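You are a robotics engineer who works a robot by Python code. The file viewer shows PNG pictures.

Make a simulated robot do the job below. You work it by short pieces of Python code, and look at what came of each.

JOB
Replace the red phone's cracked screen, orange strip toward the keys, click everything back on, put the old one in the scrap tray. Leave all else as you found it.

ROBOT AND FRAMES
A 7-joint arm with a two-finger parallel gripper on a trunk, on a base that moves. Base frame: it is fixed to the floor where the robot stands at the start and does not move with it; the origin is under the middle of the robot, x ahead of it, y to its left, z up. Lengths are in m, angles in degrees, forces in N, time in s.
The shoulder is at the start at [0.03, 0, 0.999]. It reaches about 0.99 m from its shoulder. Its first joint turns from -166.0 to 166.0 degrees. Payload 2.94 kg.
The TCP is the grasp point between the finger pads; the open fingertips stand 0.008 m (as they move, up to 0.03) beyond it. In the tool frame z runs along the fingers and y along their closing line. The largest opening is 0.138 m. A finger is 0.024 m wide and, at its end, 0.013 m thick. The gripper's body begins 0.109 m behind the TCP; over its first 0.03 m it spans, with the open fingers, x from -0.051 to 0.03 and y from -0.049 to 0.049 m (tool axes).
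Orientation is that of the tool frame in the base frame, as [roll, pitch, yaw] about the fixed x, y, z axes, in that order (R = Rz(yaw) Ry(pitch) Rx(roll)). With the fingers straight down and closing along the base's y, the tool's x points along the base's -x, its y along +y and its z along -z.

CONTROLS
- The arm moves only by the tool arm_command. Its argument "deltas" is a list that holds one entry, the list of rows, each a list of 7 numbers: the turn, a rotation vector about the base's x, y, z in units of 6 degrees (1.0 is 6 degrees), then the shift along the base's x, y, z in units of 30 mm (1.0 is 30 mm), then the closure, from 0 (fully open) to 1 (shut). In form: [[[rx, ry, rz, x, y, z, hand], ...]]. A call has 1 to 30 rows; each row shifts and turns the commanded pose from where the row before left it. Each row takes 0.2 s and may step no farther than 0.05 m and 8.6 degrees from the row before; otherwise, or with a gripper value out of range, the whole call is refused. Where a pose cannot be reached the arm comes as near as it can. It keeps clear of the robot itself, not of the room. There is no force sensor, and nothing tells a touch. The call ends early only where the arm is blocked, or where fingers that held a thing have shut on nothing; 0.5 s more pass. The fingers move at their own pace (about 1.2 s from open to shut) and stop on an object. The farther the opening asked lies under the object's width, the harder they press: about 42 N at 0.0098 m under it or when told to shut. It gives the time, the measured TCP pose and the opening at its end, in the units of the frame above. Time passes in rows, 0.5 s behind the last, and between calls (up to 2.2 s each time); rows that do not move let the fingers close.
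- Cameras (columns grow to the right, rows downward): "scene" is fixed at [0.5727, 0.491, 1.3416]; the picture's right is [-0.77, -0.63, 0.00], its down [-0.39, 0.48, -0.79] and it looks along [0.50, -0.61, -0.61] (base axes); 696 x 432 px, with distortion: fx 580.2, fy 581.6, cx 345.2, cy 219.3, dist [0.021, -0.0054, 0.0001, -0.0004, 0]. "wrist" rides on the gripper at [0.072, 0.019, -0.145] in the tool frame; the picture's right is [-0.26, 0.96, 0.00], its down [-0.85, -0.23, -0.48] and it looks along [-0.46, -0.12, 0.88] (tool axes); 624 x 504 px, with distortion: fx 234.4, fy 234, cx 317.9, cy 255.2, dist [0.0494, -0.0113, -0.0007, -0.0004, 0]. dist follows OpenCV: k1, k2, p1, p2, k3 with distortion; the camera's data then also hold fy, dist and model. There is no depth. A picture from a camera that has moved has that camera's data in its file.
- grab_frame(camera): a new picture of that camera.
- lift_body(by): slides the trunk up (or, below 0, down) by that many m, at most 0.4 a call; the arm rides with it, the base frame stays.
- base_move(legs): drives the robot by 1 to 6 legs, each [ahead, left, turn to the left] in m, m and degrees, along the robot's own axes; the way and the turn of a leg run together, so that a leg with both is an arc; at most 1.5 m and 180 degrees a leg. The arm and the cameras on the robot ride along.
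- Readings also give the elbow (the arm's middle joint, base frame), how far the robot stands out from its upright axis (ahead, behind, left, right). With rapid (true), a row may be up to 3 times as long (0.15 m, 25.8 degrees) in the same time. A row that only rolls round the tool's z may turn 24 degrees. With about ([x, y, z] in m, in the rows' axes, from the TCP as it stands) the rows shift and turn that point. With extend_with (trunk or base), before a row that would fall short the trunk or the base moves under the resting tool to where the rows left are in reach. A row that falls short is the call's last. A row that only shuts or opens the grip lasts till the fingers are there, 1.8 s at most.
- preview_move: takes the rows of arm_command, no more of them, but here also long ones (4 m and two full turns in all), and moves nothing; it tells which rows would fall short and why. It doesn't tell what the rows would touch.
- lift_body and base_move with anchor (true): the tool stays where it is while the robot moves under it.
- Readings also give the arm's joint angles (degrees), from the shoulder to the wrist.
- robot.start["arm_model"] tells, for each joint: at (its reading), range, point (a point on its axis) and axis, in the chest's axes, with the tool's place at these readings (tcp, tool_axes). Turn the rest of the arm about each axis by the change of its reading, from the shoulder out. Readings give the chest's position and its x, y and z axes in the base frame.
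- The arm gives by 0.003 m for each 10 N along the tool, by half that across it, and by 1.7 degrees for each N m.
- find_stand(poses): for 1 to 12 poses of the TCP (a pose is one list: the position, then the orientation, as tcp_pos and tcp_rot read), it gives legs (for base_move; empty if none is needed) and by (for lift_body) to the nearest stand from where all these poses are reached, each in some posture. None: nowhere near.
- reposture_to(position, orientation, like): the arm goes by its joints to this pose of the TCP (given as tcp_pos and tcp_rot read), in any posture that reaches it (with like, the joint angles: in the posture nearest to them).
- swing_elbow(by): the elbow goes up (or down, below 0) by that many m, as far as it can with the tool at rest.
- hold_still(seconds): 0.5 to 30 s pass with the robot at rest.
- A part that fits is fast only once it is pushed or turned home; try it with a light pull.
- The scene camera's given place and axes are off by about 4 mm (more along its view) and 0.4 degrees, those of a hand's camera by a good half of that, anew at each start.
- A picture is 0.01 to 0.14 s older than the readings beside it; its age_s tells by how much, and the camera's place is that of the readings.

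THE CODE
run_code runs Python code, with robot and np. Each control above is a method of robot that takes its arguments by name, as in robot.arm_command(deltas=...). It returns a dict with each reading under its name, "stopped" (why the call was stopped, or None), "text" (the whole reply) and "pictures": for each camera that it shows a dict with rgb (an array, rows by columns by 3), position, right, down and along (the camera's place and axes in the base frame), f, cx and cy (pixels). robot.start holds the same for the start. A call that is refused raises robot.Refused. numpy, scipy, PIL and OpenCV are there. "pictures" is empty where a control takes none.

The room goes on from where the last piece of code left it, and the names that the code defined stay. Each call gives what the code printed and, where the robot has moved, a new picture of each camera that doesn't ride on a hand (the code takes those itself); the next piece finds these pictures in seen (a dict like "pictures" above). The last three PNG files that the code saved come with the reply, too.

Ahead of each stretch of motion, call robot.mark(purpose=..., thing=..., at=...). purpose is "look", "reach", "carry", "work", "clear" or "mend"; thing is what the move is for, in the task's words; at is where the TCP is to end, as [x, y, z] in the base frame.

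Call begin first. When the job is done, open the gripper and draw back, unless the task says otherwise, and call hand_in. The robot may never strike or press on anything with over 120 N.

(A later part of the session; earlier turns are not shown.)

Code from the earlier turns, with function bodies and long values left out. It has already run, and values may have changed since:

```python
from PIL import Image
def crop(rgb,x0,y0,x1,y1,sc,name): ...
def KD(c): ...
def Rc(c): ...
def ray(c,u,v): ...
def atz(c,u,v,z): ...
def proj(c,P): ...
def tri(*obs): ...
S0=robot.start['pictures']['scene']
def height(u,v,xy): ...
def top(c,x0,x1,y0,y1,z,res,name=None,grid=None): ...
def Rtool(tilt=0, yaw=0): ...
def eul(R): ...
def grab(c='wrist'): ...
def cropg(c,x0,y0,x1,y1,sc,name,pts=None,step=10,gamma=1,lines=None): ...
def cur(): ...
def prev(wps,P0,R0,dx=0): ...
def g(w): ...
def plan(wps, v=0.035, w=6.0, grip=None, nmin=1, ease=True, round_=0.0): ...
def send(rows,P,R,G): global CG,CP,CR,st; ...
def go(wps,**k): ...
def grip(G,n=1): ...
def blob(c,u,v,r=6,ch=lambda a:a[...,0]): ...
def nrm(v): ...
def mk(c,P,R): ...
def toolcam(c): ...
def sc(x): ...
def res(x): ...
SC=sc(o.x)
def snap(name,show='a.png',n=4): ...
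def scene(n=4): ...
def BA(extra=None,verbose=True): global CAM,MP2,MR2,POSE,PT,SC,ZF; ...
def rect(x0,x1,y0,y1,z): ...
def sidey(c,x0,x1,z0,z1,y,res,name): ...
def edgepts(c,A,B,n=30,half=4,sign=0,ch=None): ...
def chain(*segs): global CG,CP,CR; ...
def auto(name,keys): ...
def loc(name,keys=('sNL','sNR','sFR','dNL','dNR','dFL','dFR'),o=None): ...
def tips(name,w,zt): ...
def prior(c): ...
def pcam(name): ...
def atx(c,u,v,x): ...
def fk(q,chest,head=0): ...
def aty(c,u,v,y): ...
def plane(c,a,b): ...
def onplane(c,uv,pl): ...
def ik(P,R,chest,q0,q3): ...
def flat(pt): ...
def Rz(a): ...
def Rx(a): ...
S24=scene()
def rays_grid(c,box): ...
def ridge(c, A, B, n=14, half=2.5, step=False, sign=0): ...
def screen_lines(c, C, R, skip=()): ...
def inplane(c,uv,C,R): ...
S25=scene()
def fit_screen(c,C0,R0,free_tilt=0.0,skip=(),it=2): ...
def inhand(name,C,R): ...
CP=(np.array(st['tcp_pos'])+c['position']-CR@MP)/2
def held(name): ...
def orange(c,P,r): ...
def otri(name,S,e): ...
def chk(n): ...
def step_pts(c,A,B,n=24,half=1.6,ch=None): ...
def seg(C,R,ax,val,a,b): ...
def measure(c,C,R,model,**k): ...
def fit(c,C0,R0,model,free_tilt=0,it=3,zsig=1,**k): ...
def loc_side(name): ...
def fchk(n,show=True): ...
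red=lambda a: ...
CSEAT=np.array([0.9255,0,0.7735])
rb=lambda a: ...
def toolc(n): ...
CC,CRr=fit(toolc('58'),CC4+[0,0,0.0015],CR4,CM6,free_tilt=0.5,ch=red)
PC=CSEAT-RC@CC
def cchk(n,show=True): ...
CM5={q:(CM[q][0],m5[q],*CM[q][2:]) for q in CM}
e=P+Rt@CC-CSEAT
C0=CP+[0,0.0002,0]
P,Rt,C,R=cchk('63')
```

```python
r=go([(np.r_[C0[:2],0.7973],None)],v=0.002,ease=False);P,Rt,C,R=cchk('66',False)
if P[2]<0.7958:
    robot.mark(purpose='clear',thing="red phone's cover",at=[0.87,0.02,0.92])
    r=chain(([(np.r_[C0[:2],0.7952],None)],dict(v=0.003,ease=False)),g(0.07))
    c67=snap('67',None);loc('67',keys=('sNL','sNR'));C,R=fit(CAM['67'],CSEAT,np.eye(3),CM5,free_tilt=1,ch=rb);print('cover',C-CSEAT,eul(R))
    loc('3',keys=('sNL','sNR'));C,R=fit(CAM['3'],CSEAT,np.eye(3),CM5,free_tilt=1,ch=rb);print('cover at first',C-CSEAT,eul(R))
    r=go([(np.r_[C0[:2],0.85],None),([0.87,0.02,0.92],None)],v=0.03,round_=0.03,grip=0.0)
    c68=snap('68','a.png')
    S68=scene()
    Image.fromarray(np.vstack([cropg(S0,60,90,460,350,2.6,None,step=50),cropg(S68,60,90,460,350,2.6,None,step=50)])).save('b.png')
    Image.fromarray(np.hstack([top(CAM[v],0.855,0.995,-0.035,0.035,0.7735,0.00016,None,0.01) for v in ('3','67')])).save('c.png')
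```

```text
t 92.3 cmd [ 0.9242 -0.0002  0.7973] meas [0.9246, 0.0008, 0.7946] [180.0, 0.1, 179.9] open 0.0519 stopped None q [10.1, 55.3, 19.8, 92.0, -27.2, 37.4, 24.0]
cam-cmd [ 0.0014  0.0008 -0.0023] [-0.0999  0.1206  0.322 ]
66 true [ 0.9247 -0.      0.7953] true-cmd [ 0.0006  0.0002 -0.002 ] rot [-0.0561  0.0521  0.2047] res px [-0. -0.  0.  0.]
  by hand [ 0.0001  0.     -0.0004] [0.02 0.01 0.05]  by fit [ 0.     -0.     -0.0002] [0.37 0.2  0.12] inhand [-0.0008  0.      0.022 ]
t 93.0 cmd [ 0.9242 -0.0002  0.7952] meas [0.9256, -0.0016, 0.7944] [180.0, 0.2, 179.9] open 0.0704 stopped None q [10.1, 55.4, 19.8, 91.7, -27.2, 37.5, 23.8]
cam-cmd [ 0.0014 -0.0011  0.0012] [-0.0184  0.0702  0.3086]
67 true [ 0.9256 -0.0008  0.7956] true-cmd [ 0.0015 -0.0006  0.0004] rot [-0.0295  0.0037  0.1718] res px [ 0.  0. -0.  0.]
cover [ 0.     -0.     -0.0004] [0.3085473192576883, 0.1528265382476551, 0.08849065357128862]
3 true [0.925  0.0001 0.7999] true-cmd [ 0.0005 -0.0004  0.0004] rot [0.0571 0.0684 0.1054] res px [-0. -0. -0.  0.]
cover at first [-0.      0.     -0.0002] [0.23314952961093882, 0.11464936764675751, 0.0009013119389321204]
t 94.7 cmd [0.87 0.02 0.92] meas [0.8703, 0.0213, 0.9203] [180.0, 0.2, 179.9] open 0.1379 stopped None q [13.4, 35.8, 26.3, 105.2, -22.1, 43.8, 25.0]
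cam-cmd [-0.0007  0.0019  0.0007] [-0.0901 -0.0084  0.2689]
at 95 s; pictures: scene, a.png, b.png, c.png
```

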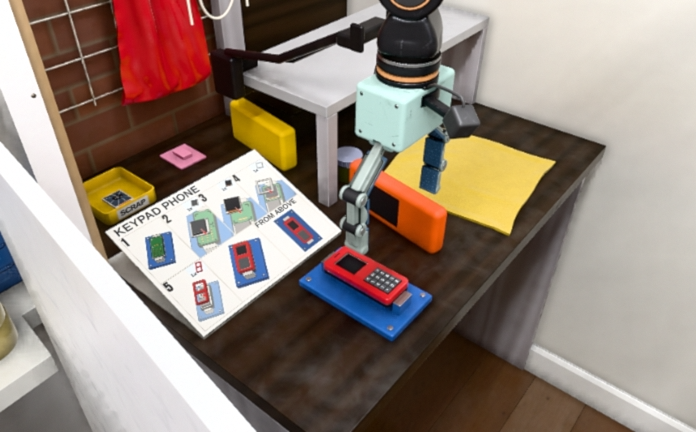

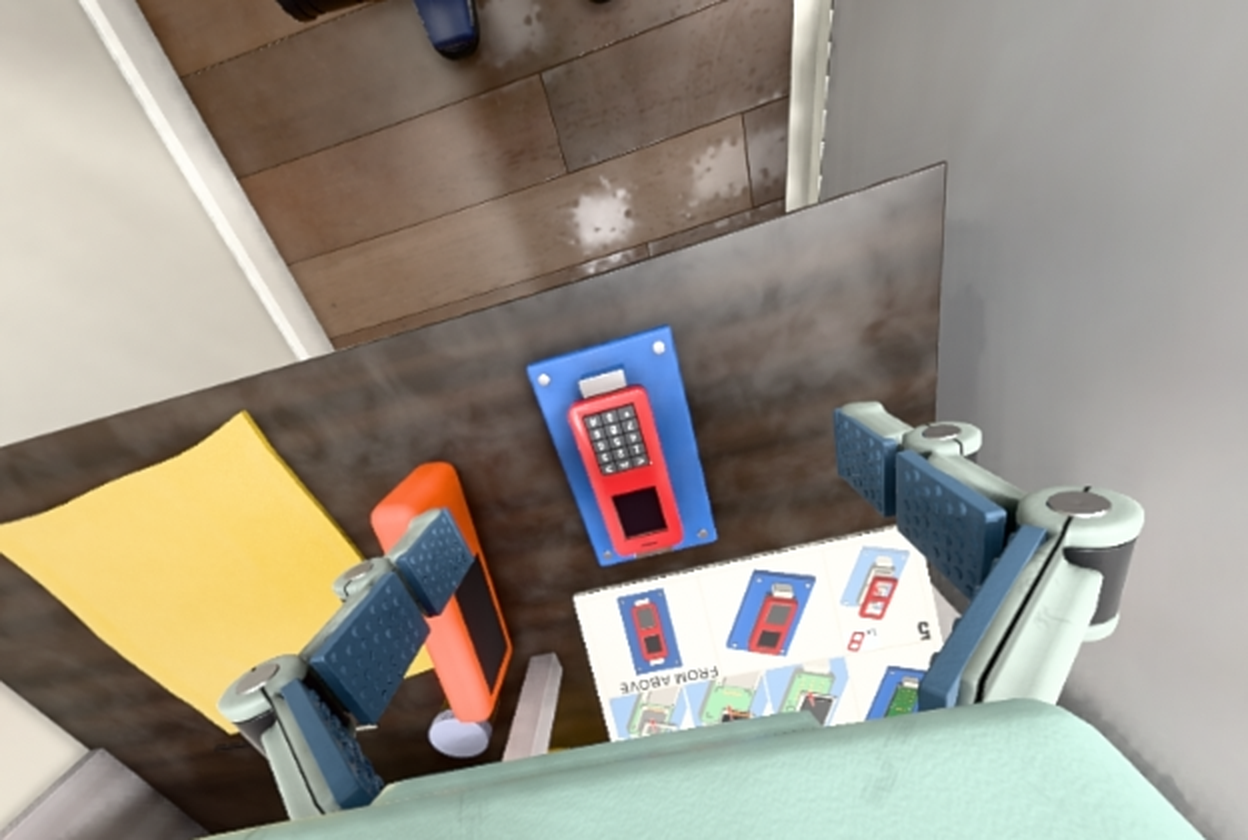

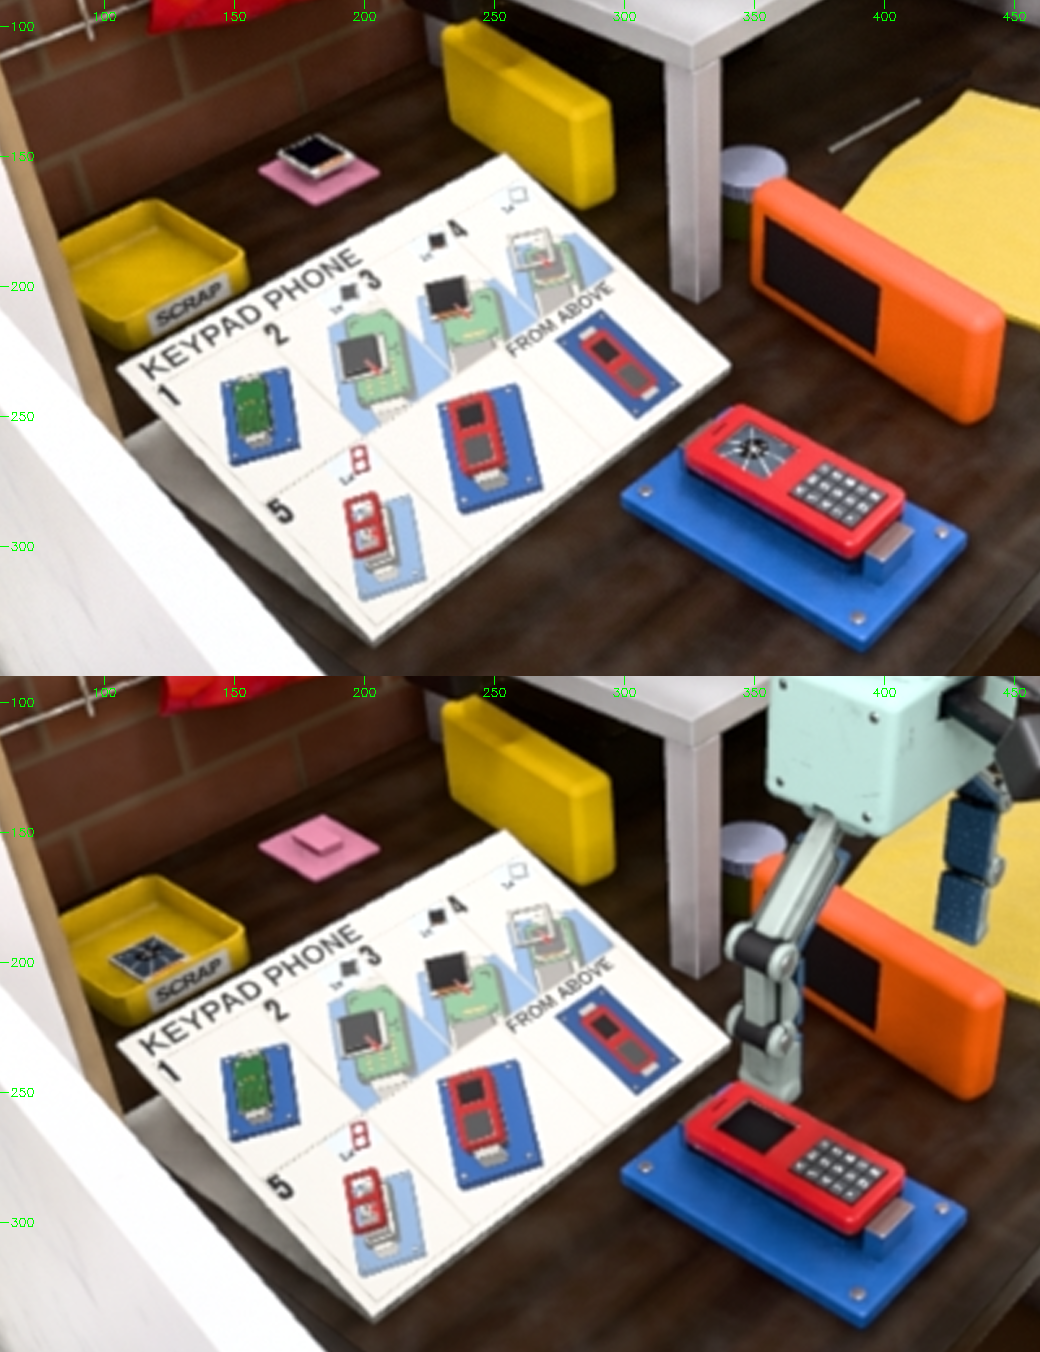

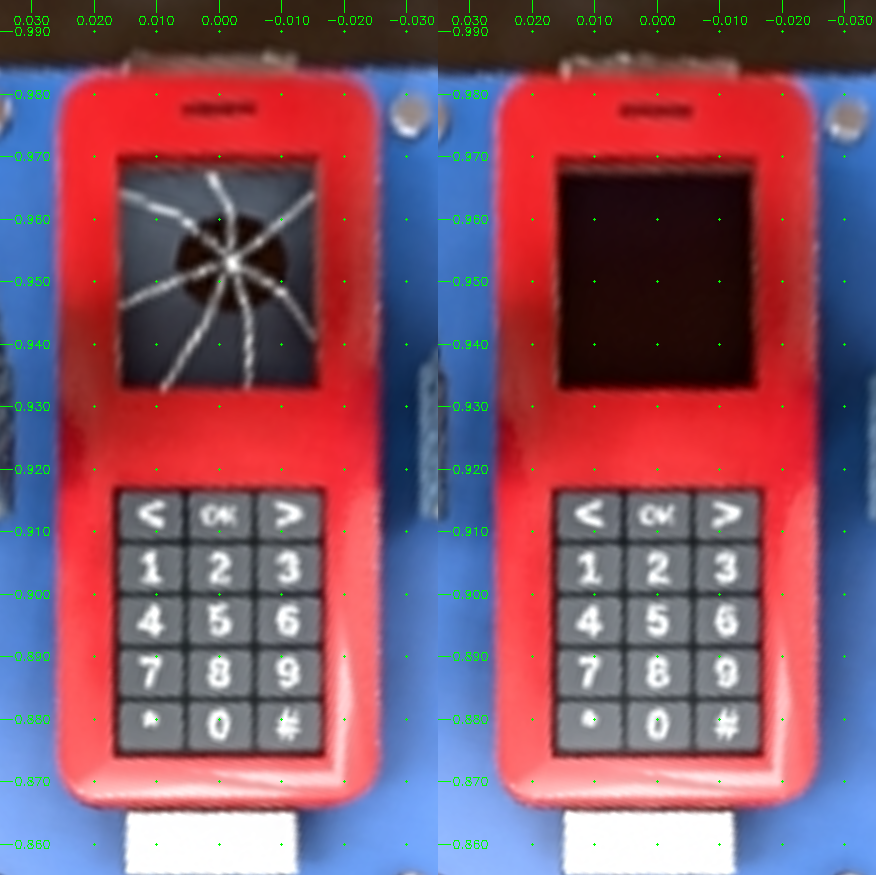

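```python
Image.fromarray(np.hstack([cropg(S,100,0,260,120,2.2,None,step=20) for S in (S0,S24,S25,S68)])).save('a.png')
a=S0['rgb'].astype(float);b=S68['rgb'].astype(float);b*=np.median(a/(b+1)[...],axis=(0,1))
Image.fromarray((np.abs(a-b).max(2)*3).clip(0,255).astype(np.uint8)).resize((1392,864)).save('b.png')
print(atx(SC,117,102,1.49)-atx(SC,122,105,1.49))
```

```text
[0.    0.008 0.009]
at 95 s; pictures: a.png, b.png
```

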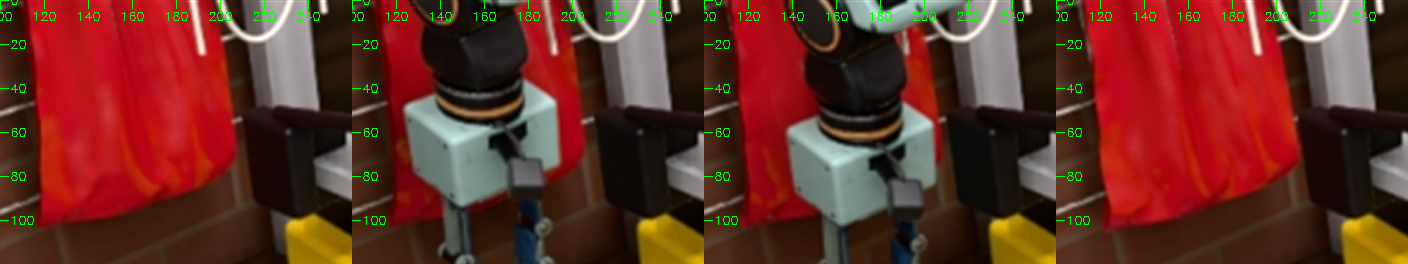

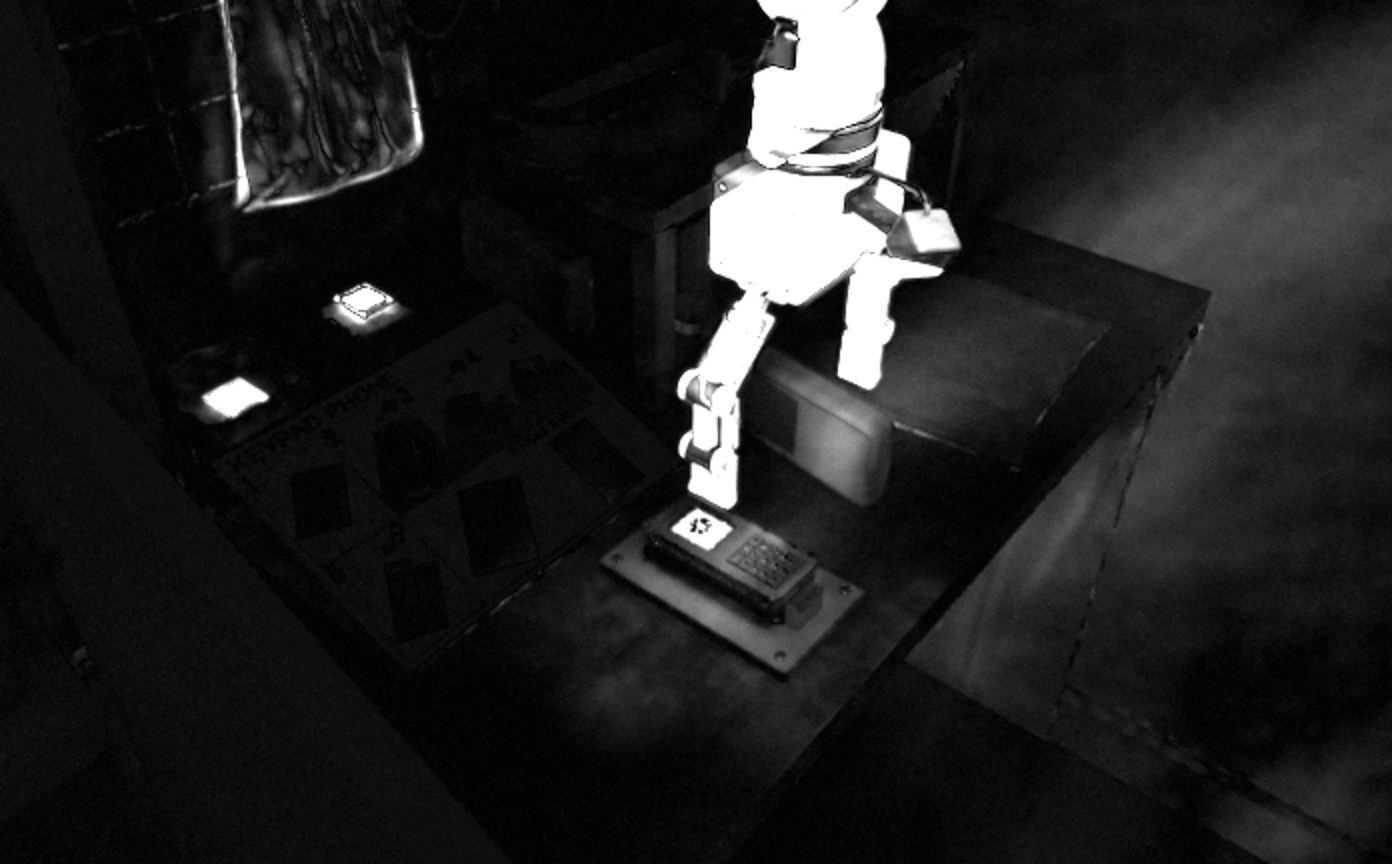

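Request:
hand_in()

```text
Handed in.
```

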